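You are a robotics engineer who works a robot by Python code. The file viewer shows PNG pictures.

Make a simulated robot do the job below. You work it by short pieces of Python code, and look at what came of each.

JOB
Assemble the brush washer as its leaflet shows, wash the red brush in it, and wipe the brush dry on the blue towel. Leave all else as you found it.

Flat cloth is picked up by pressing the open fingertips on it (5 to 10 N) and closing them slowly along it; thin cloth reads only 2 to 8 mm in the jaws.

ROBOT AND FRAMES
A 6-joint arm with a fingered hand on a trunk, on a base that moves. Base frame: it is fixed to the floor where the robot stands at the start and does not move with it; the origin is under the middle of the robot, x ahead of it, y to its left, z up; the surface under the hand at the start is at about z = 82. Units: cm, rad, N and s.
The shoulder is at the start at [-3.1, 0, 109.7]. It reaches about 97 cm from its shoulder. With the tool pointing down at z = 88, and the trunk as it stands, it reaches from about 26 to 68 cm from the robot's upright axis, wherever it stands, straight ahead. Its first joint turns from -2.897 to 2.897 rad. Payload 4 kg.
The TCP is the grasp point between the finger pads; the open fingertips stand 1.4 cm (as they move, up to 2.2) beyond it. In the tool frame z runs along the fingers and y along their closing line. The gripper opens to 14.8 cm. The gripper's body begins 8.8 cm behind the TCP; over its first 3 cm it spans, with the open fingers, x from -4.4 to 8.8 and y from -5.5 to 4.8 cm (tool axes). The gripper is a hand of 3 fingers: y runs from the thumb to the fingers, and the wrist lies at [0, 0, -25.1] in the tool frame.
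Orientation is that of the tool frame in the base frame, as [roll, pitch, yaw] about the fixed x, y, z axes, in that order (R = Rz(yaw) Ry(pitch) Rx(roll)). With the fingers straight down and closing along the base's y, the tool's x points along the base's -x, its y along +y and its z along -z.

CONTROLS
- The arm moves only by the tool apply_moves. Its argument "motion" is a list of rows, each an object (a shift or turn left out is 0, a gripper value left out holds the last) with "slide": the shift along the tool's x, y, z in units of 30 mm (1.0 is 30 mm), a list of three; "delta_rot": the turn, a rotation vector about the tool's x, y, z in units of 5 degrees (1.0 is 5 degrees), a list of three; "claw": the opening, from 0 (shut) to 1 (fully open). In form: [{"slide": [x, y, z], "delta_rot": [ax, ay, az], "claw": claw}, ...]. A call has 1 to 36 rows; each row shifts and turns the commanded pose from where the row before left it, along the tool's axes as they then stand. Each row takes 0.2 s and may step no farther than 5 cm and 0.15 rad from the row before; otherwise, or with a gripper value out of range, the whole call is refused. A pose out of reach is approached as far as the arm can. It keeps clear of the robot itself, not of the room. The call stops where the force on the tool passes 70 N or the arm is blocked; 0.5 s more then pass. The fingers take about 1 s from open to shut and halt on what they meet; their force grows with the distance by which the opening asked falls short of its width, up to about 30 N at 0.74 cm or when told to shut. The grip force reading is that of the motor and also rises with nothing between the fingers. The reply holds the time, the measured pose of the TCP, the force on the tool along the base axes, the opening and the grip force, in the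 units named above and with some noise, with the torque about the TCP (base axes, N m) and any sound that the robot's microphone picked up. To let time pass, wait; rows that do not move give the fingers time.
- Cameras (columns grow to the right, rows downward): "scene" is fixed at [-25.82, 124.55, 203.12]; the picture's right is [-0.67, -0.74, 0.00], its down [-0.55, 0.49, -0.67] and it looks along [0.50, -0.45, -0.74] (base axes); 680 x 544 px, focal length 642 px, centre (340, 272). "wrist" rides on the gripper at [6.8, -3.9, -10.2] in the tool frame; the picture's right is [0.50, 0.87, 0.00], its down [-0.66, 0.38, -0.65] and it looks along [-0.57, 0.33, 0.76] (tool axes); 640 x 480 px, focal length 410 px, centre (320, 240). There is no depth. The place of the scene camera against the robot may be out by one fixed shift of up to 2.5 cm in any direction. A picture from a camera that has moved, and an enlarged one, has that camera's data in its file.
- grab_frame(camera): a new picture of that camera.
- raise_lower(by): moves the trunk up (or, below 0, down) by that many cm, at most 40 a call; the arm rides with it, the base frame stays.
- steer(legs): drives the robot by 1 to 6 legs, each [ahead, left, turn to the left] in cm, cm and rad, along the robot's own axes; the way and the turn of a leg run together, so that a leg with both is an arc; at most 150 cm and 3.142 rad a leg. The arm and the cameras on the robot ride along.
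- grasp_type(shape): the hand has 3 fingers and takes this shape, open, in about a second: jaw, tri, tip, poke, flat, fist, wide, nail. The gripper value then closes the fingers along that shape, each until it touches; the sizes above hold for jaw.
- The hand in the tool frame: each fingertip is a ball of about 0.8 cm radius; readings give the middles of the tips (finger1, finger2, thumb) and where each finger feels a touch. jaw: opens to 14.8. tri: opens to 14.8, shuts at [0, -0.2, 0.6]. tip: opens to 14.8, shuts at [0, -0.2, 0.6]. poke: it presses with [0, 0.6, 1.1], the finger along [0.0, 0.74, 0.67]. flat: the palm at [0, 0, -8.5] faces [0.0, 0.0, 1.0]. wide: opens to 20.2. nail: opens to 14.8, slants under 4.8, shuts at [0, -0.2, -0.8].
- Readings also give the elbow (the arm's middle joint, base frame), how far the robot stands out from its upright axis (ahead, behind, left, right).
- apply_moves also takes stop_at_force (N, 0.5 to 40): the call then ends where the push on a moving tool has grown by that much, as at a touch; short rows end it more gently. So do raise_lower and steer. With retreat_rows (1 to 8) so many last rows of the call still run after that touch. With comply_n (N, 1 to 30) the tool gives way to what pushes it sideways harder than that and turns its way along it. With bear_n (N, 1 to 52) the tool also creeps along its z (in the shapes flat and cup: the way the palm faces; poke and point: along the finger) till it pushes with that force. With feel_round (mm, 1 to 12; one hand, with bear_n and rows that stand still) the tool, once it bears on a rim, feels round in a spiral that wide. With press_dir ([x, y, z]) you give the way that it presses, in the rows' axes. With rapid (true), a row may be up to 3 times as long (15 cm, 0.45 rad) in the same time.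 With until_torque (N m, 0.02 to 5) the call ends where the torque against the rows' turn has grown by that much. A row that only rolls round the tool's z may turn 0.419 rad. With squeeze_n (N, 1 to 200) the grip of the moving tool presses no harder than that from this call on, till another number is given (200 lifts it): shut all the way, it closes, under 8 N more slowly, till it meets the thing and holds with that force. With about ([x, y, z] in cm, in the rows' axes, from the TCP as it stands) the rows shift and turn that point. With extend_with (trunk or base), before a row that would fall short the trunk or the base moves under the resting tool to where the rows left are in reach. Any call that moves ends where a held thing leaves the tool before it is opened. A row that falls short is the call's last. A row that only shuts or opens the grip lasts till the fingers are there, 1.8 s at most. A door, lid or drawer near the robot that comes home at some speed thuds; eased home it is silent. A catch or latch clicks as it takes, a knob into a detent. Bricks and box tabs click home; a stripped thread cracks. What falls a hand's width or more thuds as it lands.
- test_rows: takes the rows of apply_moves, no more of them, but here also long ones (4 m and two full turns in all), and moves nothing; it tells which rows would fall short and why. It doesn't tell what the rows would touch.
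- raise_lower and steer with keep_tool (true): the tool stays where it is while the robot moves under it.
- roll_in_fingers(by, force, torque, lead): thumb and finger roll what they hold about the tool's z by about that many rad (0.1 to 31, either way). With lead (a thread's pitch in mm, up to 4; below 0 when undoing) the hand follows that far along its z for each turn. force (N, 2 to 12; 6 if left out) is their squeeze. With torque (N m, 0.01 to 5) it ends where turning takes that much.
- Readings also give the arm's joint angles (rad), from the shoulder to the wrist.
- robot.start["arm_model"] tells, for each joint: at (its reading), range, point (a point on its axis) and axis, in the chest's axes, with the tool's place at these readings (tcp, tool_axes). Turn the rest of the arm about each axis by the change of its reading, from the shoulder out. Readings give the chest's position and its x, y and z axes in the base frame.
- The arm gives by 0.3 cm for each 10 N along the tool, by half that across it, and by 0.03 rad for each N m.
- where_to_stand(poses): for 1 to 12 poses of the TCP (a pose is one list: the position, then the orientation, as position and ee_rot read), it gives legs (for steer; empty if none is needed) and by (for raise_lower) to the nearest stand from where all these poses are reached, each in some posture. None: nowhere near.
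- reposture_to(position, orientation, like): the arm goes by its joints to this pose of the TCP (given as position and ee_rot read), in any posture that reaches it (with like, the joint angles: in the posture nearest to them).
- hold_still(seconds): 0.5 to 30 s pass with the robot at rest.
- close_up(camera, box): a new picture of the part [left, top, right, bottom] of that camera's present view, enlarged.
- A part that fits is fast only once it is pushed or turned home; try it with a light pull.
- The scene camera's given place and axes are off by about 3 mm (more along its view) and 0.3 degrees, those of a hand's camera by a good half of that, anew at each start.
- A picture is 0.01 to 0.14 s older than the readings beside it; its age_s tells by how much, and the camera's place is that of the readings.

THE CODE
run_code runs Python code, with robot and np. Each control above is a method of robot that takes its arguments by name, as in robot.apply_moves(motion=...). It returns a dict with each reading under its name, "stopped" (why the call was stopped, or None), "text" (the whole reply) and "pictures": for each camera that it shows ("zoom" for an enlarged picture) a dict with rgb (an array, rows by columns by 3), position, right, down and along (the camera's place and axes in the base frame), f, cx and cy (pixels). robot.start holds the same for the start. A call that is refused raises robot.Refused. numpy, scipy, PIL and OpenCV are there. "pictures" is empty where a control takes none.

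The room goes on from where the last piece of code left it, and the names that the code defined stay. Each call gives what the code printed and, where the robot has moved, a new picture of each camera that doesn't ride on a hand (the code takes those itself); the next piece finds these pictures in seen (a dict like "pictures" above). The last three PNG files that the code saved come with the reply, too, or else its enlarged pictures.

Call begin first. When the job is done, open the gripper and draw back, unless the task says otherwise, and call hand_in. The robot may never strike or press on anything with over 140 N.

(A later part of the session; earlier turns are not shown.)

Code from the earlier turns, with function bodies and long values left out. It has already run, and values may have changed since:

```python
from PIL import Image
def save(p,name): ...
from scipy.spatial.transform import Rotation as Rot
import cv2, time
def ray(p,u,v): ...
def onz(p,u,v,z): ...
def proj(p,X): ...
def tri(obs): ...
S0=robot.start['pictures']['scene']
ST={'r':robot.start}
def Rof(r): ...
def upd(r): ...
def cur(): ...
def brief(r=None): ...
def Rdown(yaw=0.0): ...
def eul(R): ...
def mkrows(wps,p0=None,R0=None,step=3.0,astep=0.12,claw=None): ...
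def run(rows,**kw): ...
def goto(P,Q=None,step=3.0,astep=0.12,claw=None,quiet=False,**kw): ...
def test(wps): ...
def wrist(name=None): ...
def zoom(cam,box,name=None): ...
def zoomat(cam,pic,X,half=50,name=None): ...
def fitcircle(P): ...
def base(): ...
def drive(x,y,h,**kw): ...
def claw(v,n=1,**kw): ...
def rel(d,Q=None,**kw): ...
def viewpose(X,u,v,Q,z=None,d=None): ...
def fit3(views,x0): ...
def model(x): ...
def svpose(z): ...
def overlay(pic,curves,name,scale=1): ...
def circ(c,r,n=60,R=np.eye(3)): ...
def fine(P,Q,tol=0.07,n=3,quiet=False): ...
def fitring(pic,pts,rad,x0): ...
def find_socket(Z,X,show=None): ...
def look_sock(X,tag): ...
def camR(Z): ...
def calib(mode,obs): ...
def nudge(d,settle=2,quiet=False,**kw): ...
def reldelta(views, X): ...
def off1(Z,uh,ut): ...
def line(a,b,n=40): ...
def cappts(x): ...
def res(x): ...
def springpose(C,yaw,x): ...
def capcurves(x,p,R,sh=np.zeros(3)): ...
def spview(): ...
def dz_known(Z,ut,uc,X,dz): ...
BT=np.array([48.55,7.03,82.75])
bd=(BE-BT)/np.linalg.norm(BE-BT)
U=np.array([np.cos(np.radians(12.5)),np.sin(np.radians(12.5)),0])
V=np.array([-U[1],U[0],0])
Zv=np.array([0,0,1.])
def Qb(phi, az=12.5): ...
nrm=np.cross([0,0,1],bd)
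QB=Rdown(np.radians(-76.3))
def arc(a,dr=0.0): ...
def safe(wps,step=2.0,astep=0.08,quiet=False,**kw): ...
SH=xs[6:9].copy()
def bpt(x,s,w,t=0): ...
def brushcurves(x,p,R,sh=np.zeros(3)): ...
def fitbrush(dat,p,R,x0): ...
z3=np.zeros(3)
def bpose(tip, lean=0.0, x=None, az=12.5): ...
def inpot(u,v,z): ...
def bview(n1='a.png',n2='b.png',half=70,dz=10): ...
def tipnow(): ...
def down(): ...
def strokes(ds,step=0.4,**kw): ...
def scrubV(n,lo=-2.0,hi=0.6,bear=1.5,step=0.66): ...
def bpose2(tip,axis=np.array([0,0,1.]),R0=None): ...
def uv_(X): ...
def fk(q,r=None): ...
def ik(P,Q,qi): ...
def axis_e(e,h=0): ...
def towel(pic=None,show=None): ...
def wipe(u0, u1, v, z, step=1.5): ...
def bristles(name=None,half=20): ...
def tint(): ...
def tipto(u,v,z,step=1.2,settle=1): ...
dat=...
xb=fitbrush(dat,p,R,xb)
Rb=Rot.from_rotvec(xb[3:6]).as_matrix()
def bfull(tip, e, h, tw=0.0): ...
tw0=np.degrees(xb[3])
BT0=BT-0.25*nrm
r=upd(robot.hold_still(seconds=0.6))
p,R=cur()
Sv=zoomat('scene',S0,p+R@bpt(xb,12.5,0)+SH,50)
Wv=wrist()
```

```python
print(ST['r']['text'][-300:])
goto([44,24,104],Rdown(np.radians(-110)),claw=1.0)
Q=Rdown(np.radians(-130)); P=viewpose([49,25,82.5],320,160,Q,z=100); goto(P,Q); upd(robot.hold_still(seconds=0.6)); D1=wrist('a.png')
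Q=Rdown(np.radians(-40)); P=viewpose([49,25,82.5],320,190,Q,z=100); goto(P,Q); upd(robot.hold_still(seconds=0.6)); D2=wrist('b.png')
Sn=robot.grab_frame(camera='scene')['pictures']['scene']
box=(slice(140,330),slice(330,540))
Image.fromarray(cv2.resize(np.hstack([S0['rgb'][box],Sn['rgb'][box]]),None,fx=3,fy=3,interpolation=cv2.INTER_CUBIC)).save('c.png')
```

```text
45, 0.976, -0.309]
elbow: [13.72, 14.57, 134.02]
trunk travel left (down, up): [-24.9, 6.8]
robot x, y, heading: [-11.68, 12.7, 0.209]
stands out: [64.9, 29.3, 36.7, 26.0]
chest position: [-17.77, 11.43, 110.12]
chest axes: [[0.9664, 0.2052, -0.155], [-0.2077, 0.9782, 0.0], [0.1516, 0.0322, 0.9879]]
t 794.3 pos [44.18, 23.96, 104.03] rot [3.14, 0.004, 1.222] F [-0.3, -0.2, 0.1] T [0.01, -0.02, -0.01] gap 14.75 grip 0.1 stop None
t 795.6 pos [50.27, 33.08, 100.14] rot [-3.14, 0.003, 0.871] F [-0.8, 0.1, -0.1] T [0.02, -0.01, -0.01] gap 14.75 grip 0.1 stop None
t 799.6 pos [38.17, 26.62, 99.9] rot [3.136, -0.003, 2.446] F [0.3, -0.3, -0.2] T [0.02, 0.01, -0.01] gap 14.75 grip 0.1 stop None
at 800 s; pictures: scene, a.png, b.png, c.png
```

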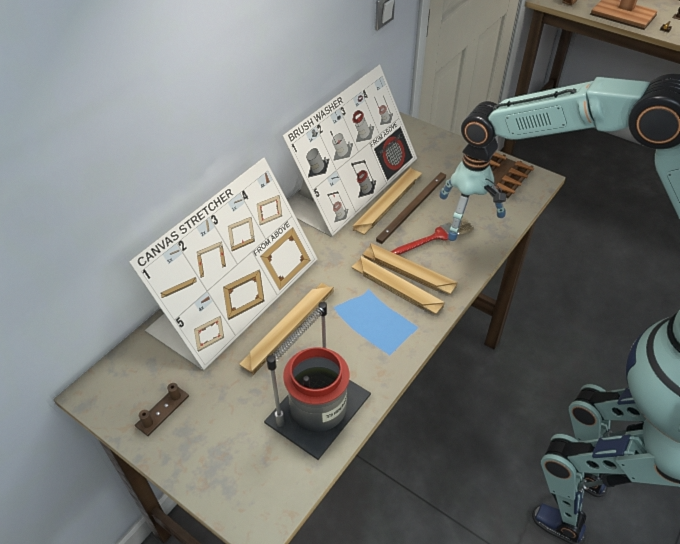

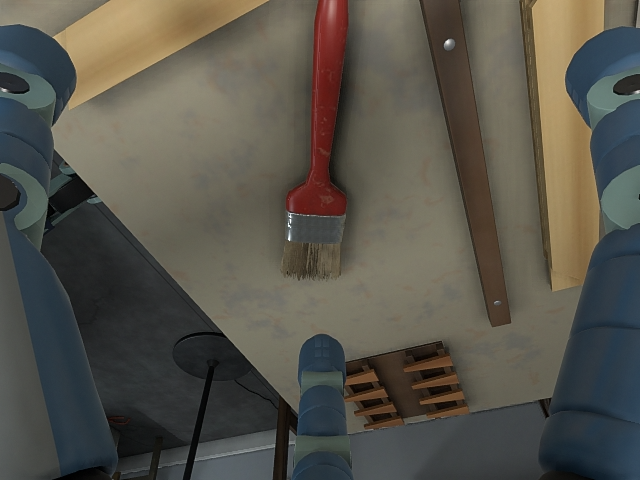

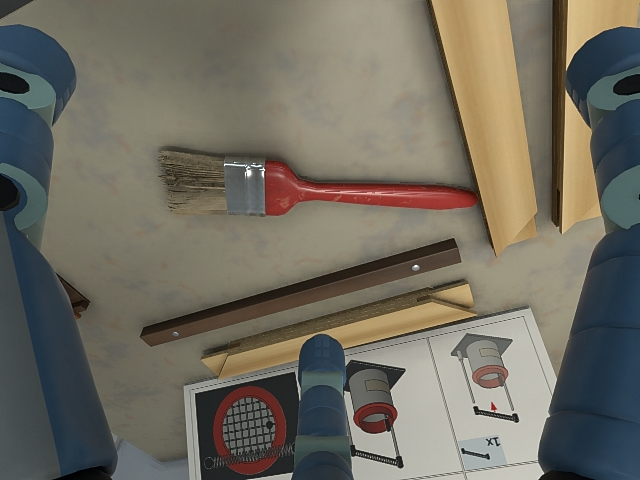

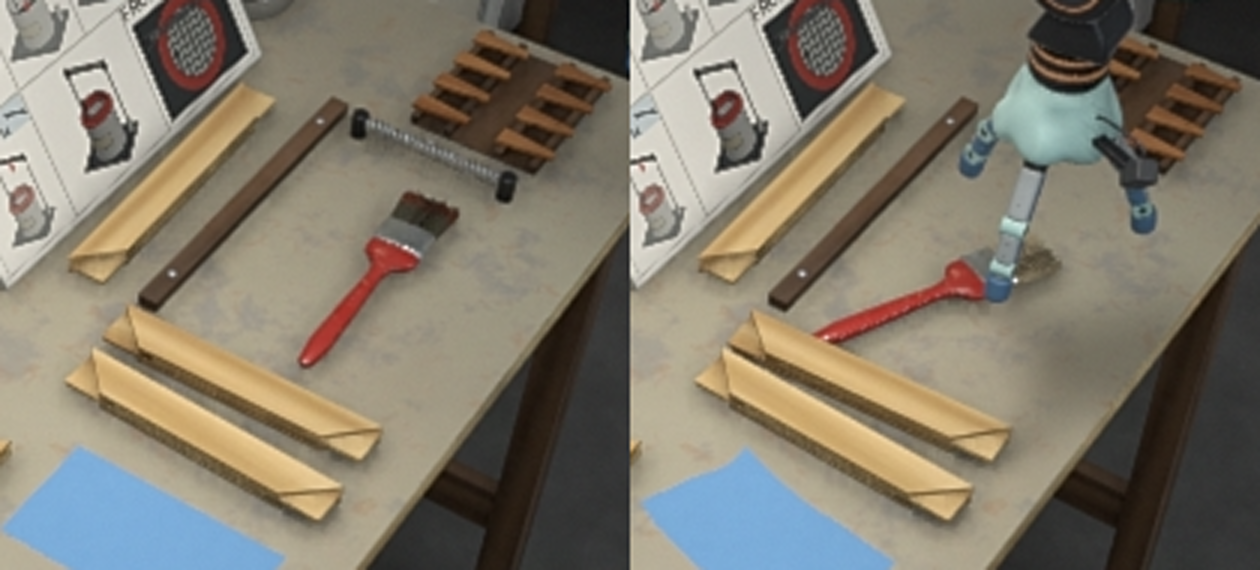

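```python
print(tri([(D1,320,178),(D2,303,191)]))
E_=onz(D2,480,200,82.55); T_=(onz(D2,164,182,82.7)+onz(D1,311,277,82.7))/2; N_=(onz(D1,320,178,82.55)+onz(D2,303,191,82.55))/2; H_=onz(D1,332,20,82.55)
print(E_,T_,N_,H_,np.linalg.norm(E_-T_))
d2=(E_+H_)/2-T_; d2[2]=0; d2/=np.linalg.norm(d2); az2=np.degrees(np.arctan2(d2[1],d2[0])); print(az2, np.cross(d2,N_-T_)[2],np.cross(d2,H_-T_)[2],np.cross(d2,E_-T_)[2])
SG=15.0
G2=T_+d2*SG+np.cross(Zv,d2)*np.cross(d2,N_-T_)[2]*0.6
Q2=Rdown(np.radians(az2-180)); PB2=np.array([G2[0],G2[1],84.6])+Q2[:,1]*0.55
goto(PB2+[0,0,6],Q2,claw=0.34); goto(PB2,Q2,step=0.8); upd(robot.hold_still(seconds=0.5))
r=goto(PB2-[0,0,1.5],Q2,step=0.1,stop_at_force=2.5); print(PB2)
wrist('a.png')
```

```text
(array([48.29, 23.67, 82.87]), [0.05, 0.05])
[51.89 37.77 82.55] [45.55 12.87 82.7 ] [48.37 23.54 82.55] [50.96 34.47 82.55] 25.696495607027355
75.83295285380821 -0.1168803679468744 0.049173592245747244 -0.04917359224574813
t 802.7 pos [49.92, 27.18, 90.73] rot [3.141, 0.007, 1.329] F [-0.6, 0.6, -0.8] T [-0.01, 0.0, 0.02] gap 4.99 grip 0.1 stop None
t 804.8 pos [49.93, 27.54, 84.53] rot [3.139, -0.002, 1.316] F [0.1, -1.2, -0.6] T [-0.02, 0.0, 0.01] gap 4.97 grip 0.1 stop None
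t 808.3 pos [49.7, 27.22, 83.55] rot [3.137, -0.002, 1.324] F [1.0, 0.4, 1.5] T [-0.04, -0.01, 0.01] gap 4.95 grip 0.1 stop stopped in row 12: the force on the tool changed by as much as was asked; the commanded pose now lies on the row's line, as far along as the tool got
[49.82 27.26 84.6 ]
at 808 s; pictures: scene, a.png
```

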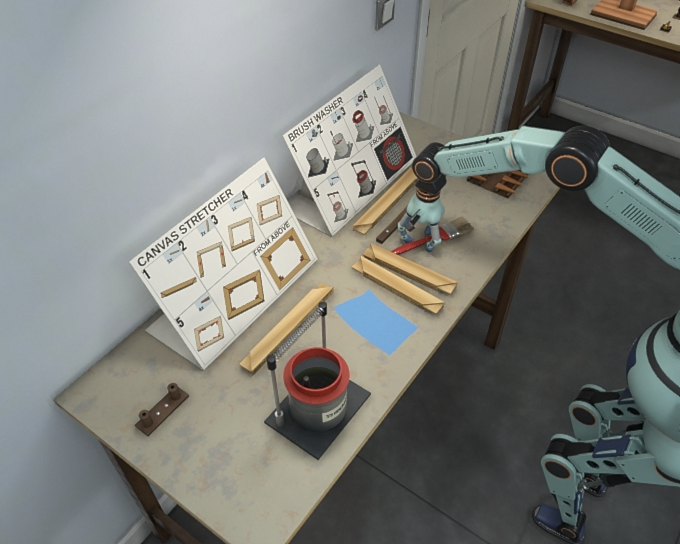

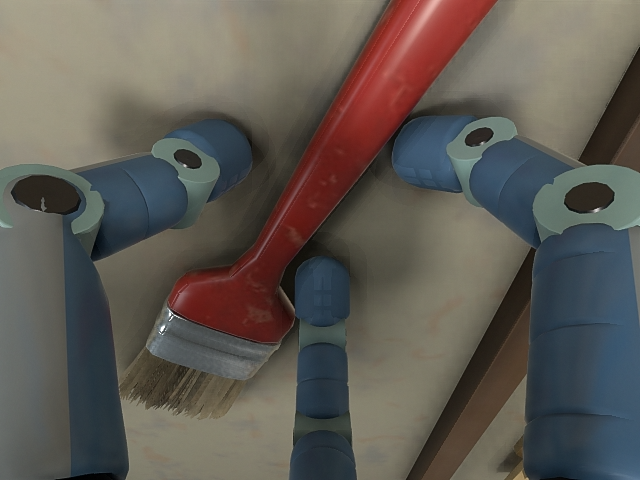

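```python
claw(0.24); run([{}]*3,bear_n=2)
r=claw(0.0,squeeze_n=14); r=upd(robot.hold_still(seconds=1.5)); print(r['finger_gap'],r['grip_force'],r['fingertips'],r.get('touch'))
p,R=cur()
r=goto(p+[0,0,0.9]-d2*1.5,None,step=0.3)
wrist('a.png')
if r['finger_gap']>0.9 and not r['stopped']:
    PT=BT0+bd*14.65+QB[:,1]*0.75; PT[2]=p[2]+0.9
    r=goto(PT,QB,step=0.6,astep=0.03)
    if not r['stopped']:
        r=rel([0,0,-1.2],step=0.1,stop_at_force=2.5)
wrist('b.png'); zoom('scene',[370,180,500,290],'c.png')
```

```text
t 809.4 pos [49.68, 27.22, 83.54] rot [3.137, -0.002, 1.324] F [0.0, 0.3, 0.1] T [0.0, 0.0, 0.01] gap 3.3 grip 0.1 stop None
[[1.81, 1.25, 0.63], [-1.98, 1.2, 0.63], [0.04, -2.52, 0.6]]
t 811.3 pos [49.69, 27.26, 83.58] rot [3.137, -0.003, 1.324] F [1.0, 0.8, 3.3] T [0.05, -0.05, 0.0] gap 2.08 grip 0.0 stop None
[[1.58, 0.9, 0.54], [-1.67, 0.92, 0.62], [-0.02, -2.08, 0.56]]
1.92 14.2 [[0.29, 0.53, 0.39], [-0.86, 0.63, 0.33], [0.01, -2.16, 0.5]] [[0.19, 0.17, 0.36], None, [0.04, -1.58, 0.44]]
t 814.4 pos [49.46, 25.88, 84.37] rot [3.137, -0.002, 1.324] F [-0.4, 0.6, 1.4] T [0.04, -0.01, 0.0] gap 1.83 grip 14.0 stop None
t 818.2 pos [45.91, 21.52, 84.48] rot [-3.135, -0.004, 1.808] F [0.0, -1.0, -0.5] T [0.0, 0.03, 0.01] gap 1.81 grip 13.8 stop None
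t 821.0 pos [46.0, 21.59, 83.39] rot [-3.135, -0.005, 1.81] F [0.0, -0.3, 0.4] T [-0.01, 0.03, 0.01] gap 1.81 grip 14.0 stop stopped in row 11: the force on the tool changed by as much as was asked; the commanded pose now lies on the row's line, as far along as the tool got
at 821 s; pictures: scene, a.png, b.png, c.png
```

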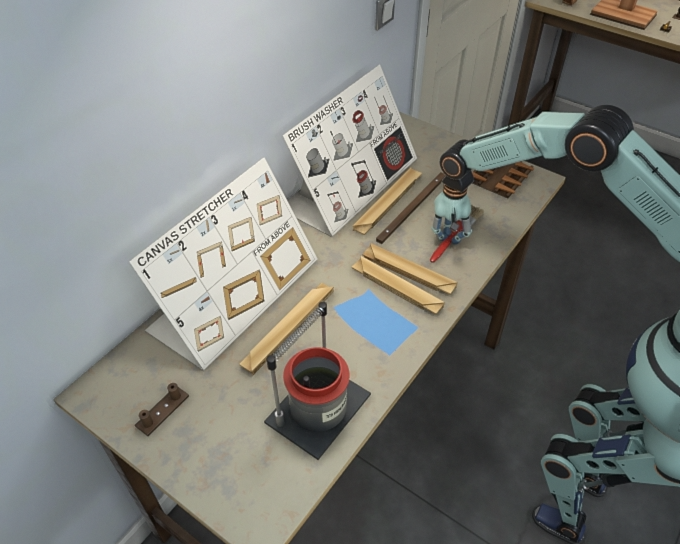

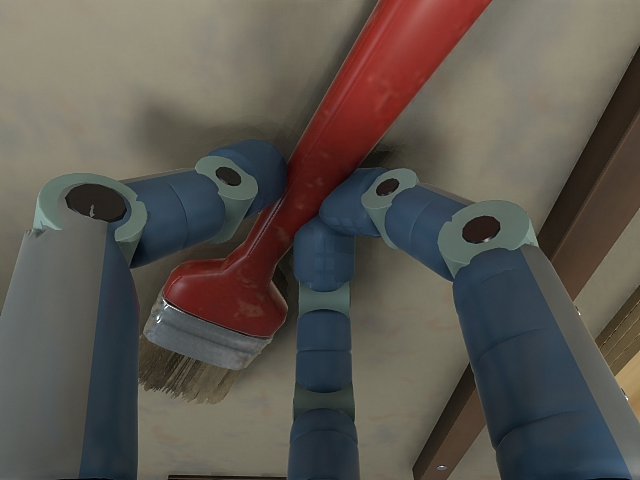

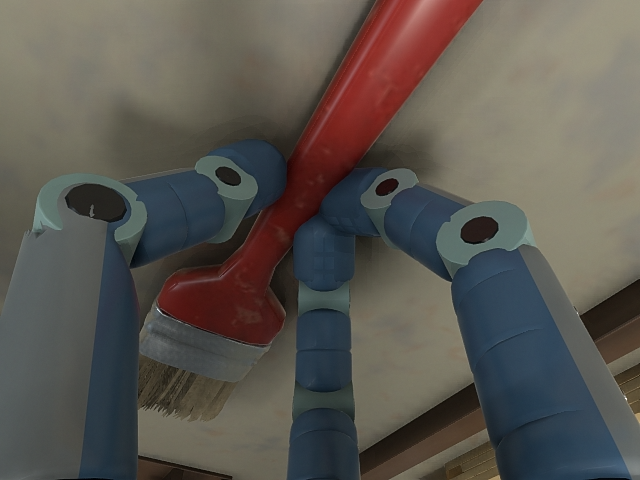

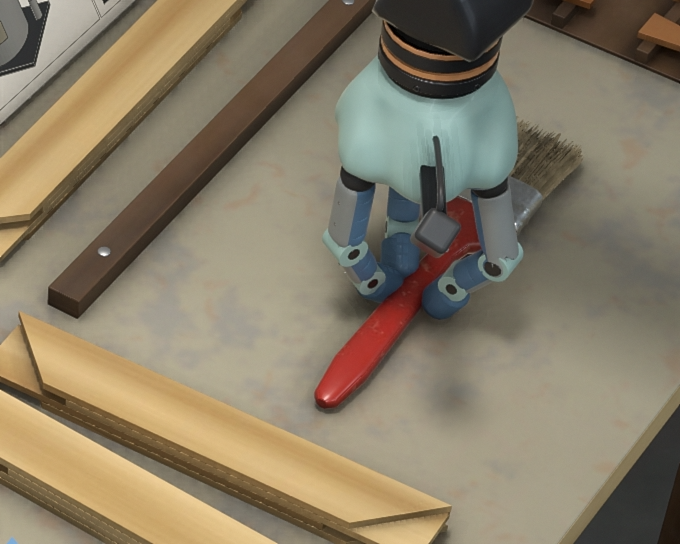

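```python
upd(robot.apply_moves(motion=[{'claw':float(c)} for c in (0.16,0.22,0.3,0.36)])); upd(robot.hold_still(seconds=0.5))
rel([0,0,10],step=1.2); claw(1.0)
Q=Rdown(np.radians(-30)); P=viewpose([47.5,12,82.5],320,170,Q,z=95); goto(P,Q); upd(robot.hold_still(seconds=0.5)); F1=wrist(); zoom('wrist',[200,80,440,260],'a.png')
goto([36,25,112],Rdown(np.radians(-18)))
drive(-13,42,0.216)
Q=Rdown(np.radians(-18)); P=viewpose(inpot(3,-29,82),320,150,Q,z=110); print(uv_(P)); goto(P,Q); upd(robot.hold_still(seconds=0.5)); F2=wrist('b.png')
print(towel(show='c.png'))
```

```text
t 825.9 pos [46.12, 21.39, 93.25] rot [-3.136, -0.005, 1.81] F [0.4, 0.1, -0.1] T [-0.01, -0.02, -0.02] gap 5.34 grip 0.1 stop None
t 827.1 pos [46.13, 21.38, 93.23] rot [-3.135, -0.005, 1.811] F [0.1, -0.2, 0.1] T [0.0, 0.02, 0.02] gap 14.76 grip 0.0 stop None
[[6.98, 4.2, 0.58], [-7.19, 4.15, 0.65], [-0.1, -8.27, 0.58]]
t 829.0 pos [41.27, 12.02, 95.4] rot [3.141, -0.003, 2.623] F [-0.2, -0.3, 0.2] T [0.02, -0.02, 0.01] gap 14.76 grip 0.1 stop None
t 831.5 pos [35.95, 25.11, 111.82] rot [3.141, 0.006, 2.82] F [-0.7, -0.6, 0.0] T [-0.01, -0.06, -0.01] gap 14.76 grip 0.0 stop None
t 834.7 pos [34.49, 54.98, 111.78] rot [3.139, 0.005, 2.819] F [0.0, -0.2, 0.9] T [0.03, -0.02, -0.02] gap 14.76 grip 0.2 stop None
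base [-13.66, 43.33, 0.206]
[ -9.98 -28.93 110.  ]
t 836.0 pos [26.26, 50.23, 109.72] rot [-3.138, 0.006, 2.828] F [0.6, 0.1, -0.5] T [0.02, -0.01, 0.04] gap 14.76 grip 0.1 stop None
(array([  3.5 , -27.43]), array([19.23, 11.6 ]), -11.0)
at 836 s; pictures: scene, a.png, b.png, c.png
```

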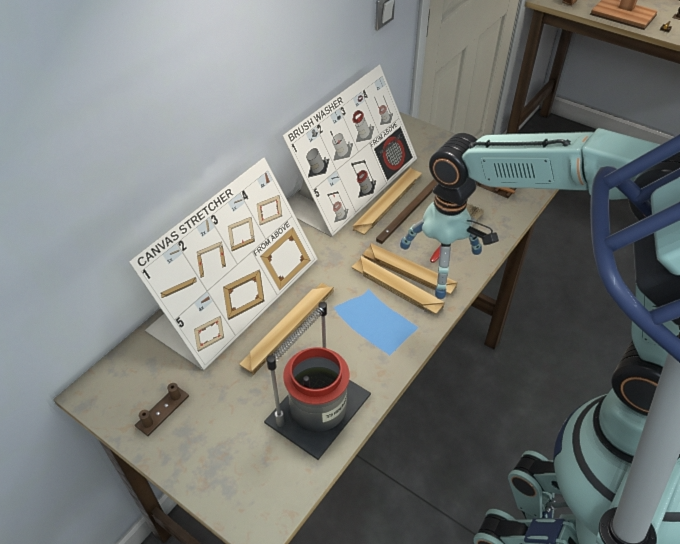

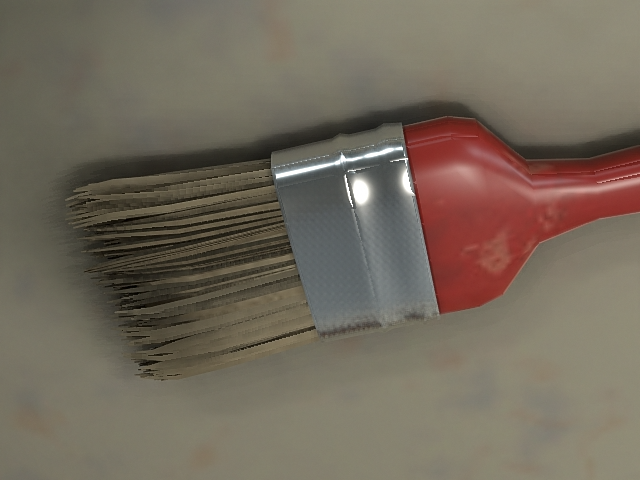

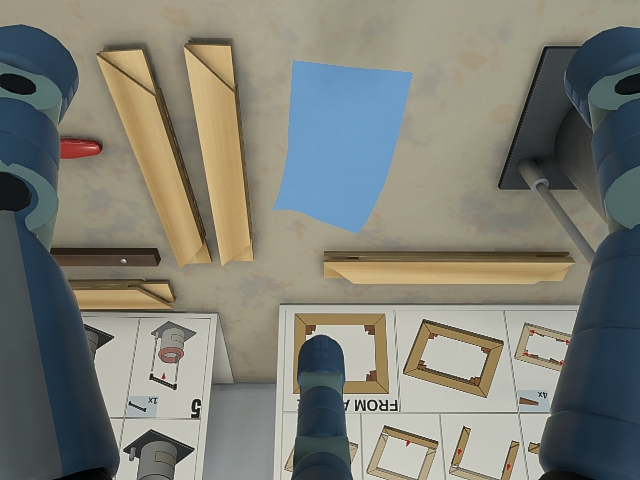

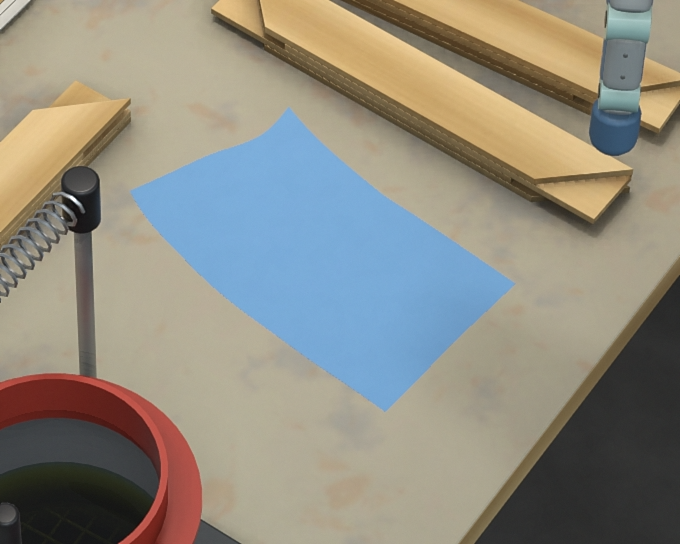

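```python
Q=Rdown(np.radians(-18)); C=inpot(3.5,-27.3,84.6)
goto(C+[0,0,6],Q,claw=0.42); goto(C,Q,step=1.0); upd(robot.hold_still(seconds=0.5))
r=goto(C-[0,0,1.4],Q,step=0.1,stop_at_force=2.5)
p,R=cur()
r=run(mkrows([(p-U*0.5,Rot.from_euler('z',np.radians(11.5)).as_matrix()@R)],step=0.2,astep=0.02),bear_n=2); brief()
rel([0,0,6],step=0.6); goto(inpot(-8,-30,112),Q,claw=1.0); upd(robot.hold_still(seconds=0.5))
print(towel(show='a.png')); wrist('b.png')
```

```text
t 838.5 pos [39.19, 54.36, 90.9] rot [3.137, -0.008, 2.828] F [0.0, 0.0, 0.3] T [0.0, -0.02, 0.0] gap 5.95 grip 0.0 stop None
t 840.4 pos [38.95, 54.66, 84.51] rot [-3.14, 0.003, 2.827] F [-0.6, 0.1, 0.4] T [0.0, 0.02, 0.0] gap 6.21 grip 0.0 stop None
t 844.0 pos [39.03, 54.6, 83.5] rot [3.141, 0.003, 2.827] F [0.1, -0.6, 0.8] T [0.0, -0.02, -0.03] gap 6.2 grip 0.0 stop stopped in row 13: the force on the tool changed by as much as was asked; the commanded pose now lies on the row's line, as far along as the tool got
t 846.7 pos [38.65, 54.49, 83.64] rot [3.137, 0.005, 3.031] F [0.3, 0.0, 2.4] T [0.06, -0.01, -0.01] gap 6.23 grip 0.1 stop None
t 849.1 pos [38.56, 54.42, 89.37] rot [3.139, 0.003, 3.031] F [0.5, 0.1, -0.3] T [0.02, 0.02, 0.02] gap 6.26 grip 0.1 stop None
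t 851.4 pos [28.24, 49.72, 112.23] rot [3.142, 0.001, 2.823] F [-0.4, 0.1, 0.6] T [-0.02, 0.0, 0.04] gap 14.67 grip 0.1 stop None
(array([  3.04, -27.32]), array([19.31, 11.57]), -1.9)
at 852 s; pictures: scene, a.png, b.png
```

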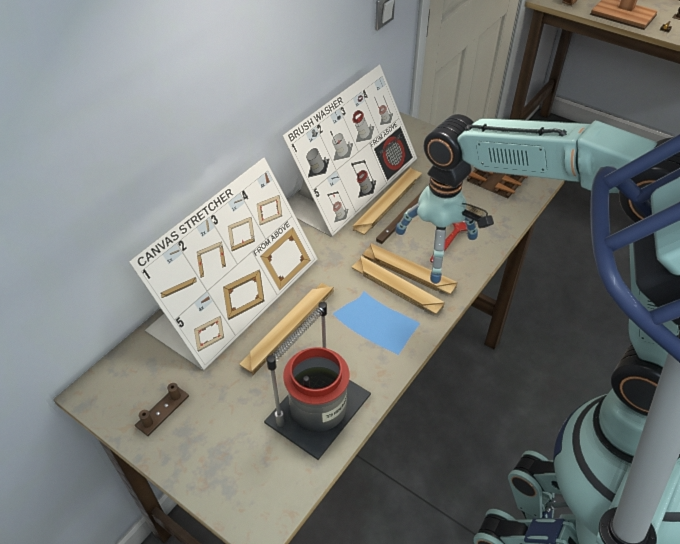

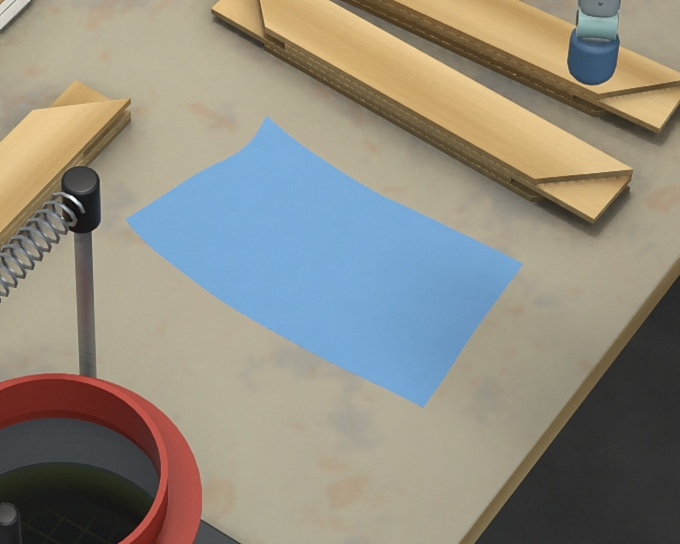

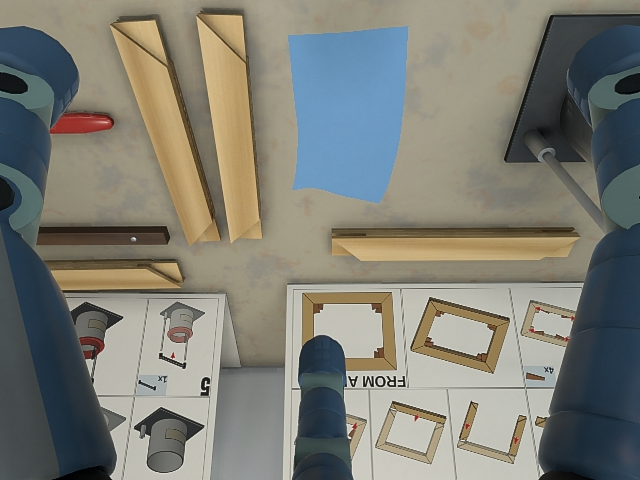

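```python
Q=Rot.from_rotvec(V*0.45).as_matrix()@Rdown(np.radians(-18))
P=viewpose(inpot(1,0,97),320,200,Q,z=120); print(uv_(P))
r=safe([([27,62,121],Rdown(np.radians(-18))),(P,Q)],step=2.5); upd(robot.hold_still(seconds=0.5))
W=wrist(); z=zoom('wrist',[140,60,500,330]); Image.fromarray(z['rgb'][::-1,::-1]).save('a.png')
safe([([22,55,122],Rdown(0))],step=2.5)
drive(-18,0,0.1); upd(robot.hold_still(seconds=1))
Sn=robot.grab_frame(camera='scene')['pictures']['scene']
d=np.abs(Sn['rgb'].astype(int)-S0['rgb'].astype(int)).max(2).clip(0,85)*3
Image.fromarray(np.hstack([Sn['rgb'],np.repeat(d[...,None],3,2).astype(np.uint8)])).save('b.png'); zoom('scene',[235,290,395,465],'c.png'); brief()
```

```text
[ -2.44   0.06 120.  ]
NOT RUN: would fall short: row 6 (row 6: joint 5 at its end (1 is at the shoulder); short by 5.3 cm and 0.14 rad; no clear posture reaches the last pose from here; it does with the base 10.0 cm ahead and 0.0 to the left; it does with the tool turned by [0.454, -0.175, -0.192] rad about the base axes; with extend_with the robot looks for a place from which the rows are in reach)
fingertips at the last pose, as now bent (base frame): [[22.1, 85.8, 121.2], [34.5, 81.2, 115.8], [25.1, 71.9, 121.2]]
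t 854.1 pos [22.27, 54.64, 121.91] rot [3.138, 0.0, -3.137] F [-0.8, 0.3, -0.7] T [0.03, 0.0, -0.01] gap 14.67 grip 0.1 stop None
[-0.126, -0.105, 0.0, 1.628, -0.016, 1.463, -1.241]
t 858.6 pos [18.66, 8.28, 121.86] rot [3.137, -0.001, 3.02] F [0.9, 0.9, -0.9] T [0.03, 0.0, -0.01] gap 14.67 grip 0.1 stop None
base [-17.98, 1.13, 0.084]
t 859.6 pos [18.64, 8.27, 121.87] rot [3.138, 0.001, 3.02] F [0.6, 0.1, 0.3] T [-0.01, -0.01, -0.02] gap 14.67 grip 0.0 stop None
at 860 s; pictures: scene, a.png, b.png, c.png
```

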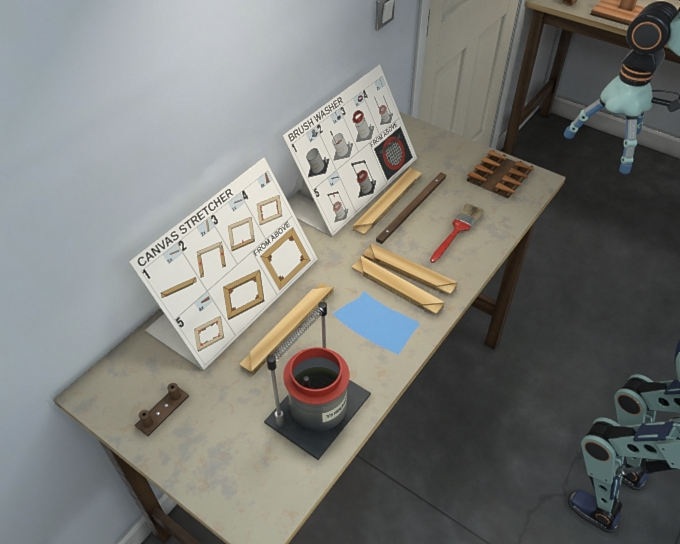

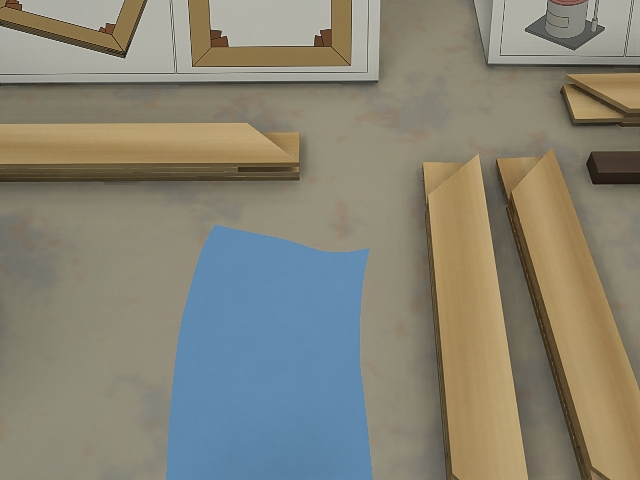

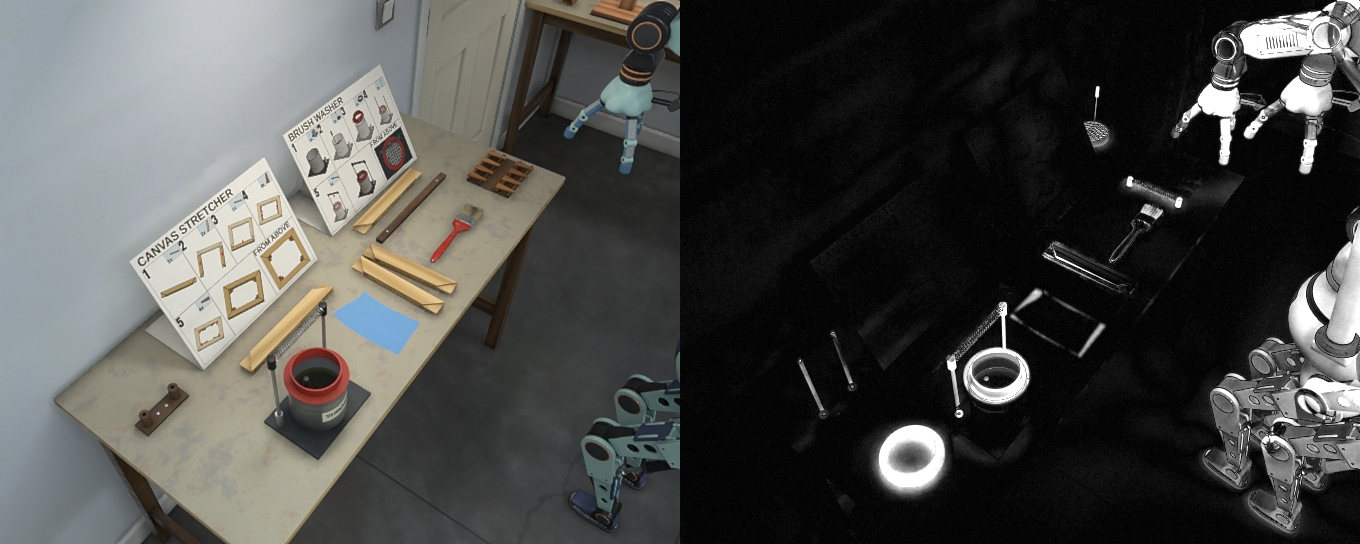

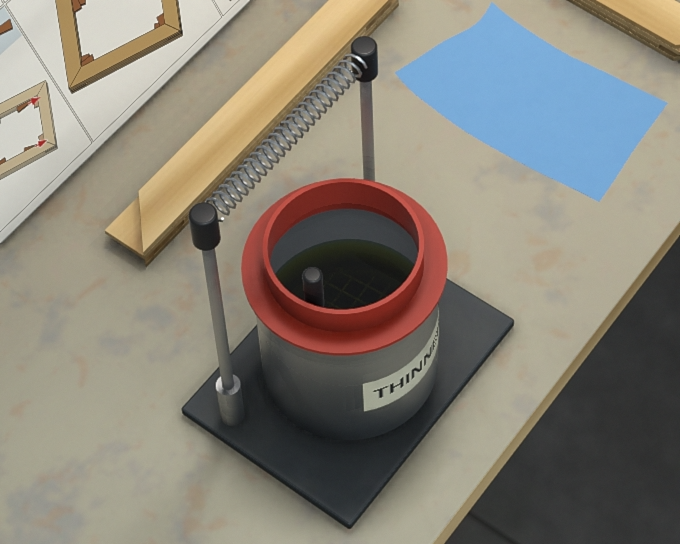

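Request:
hand_in()

```text
Handed in.
```

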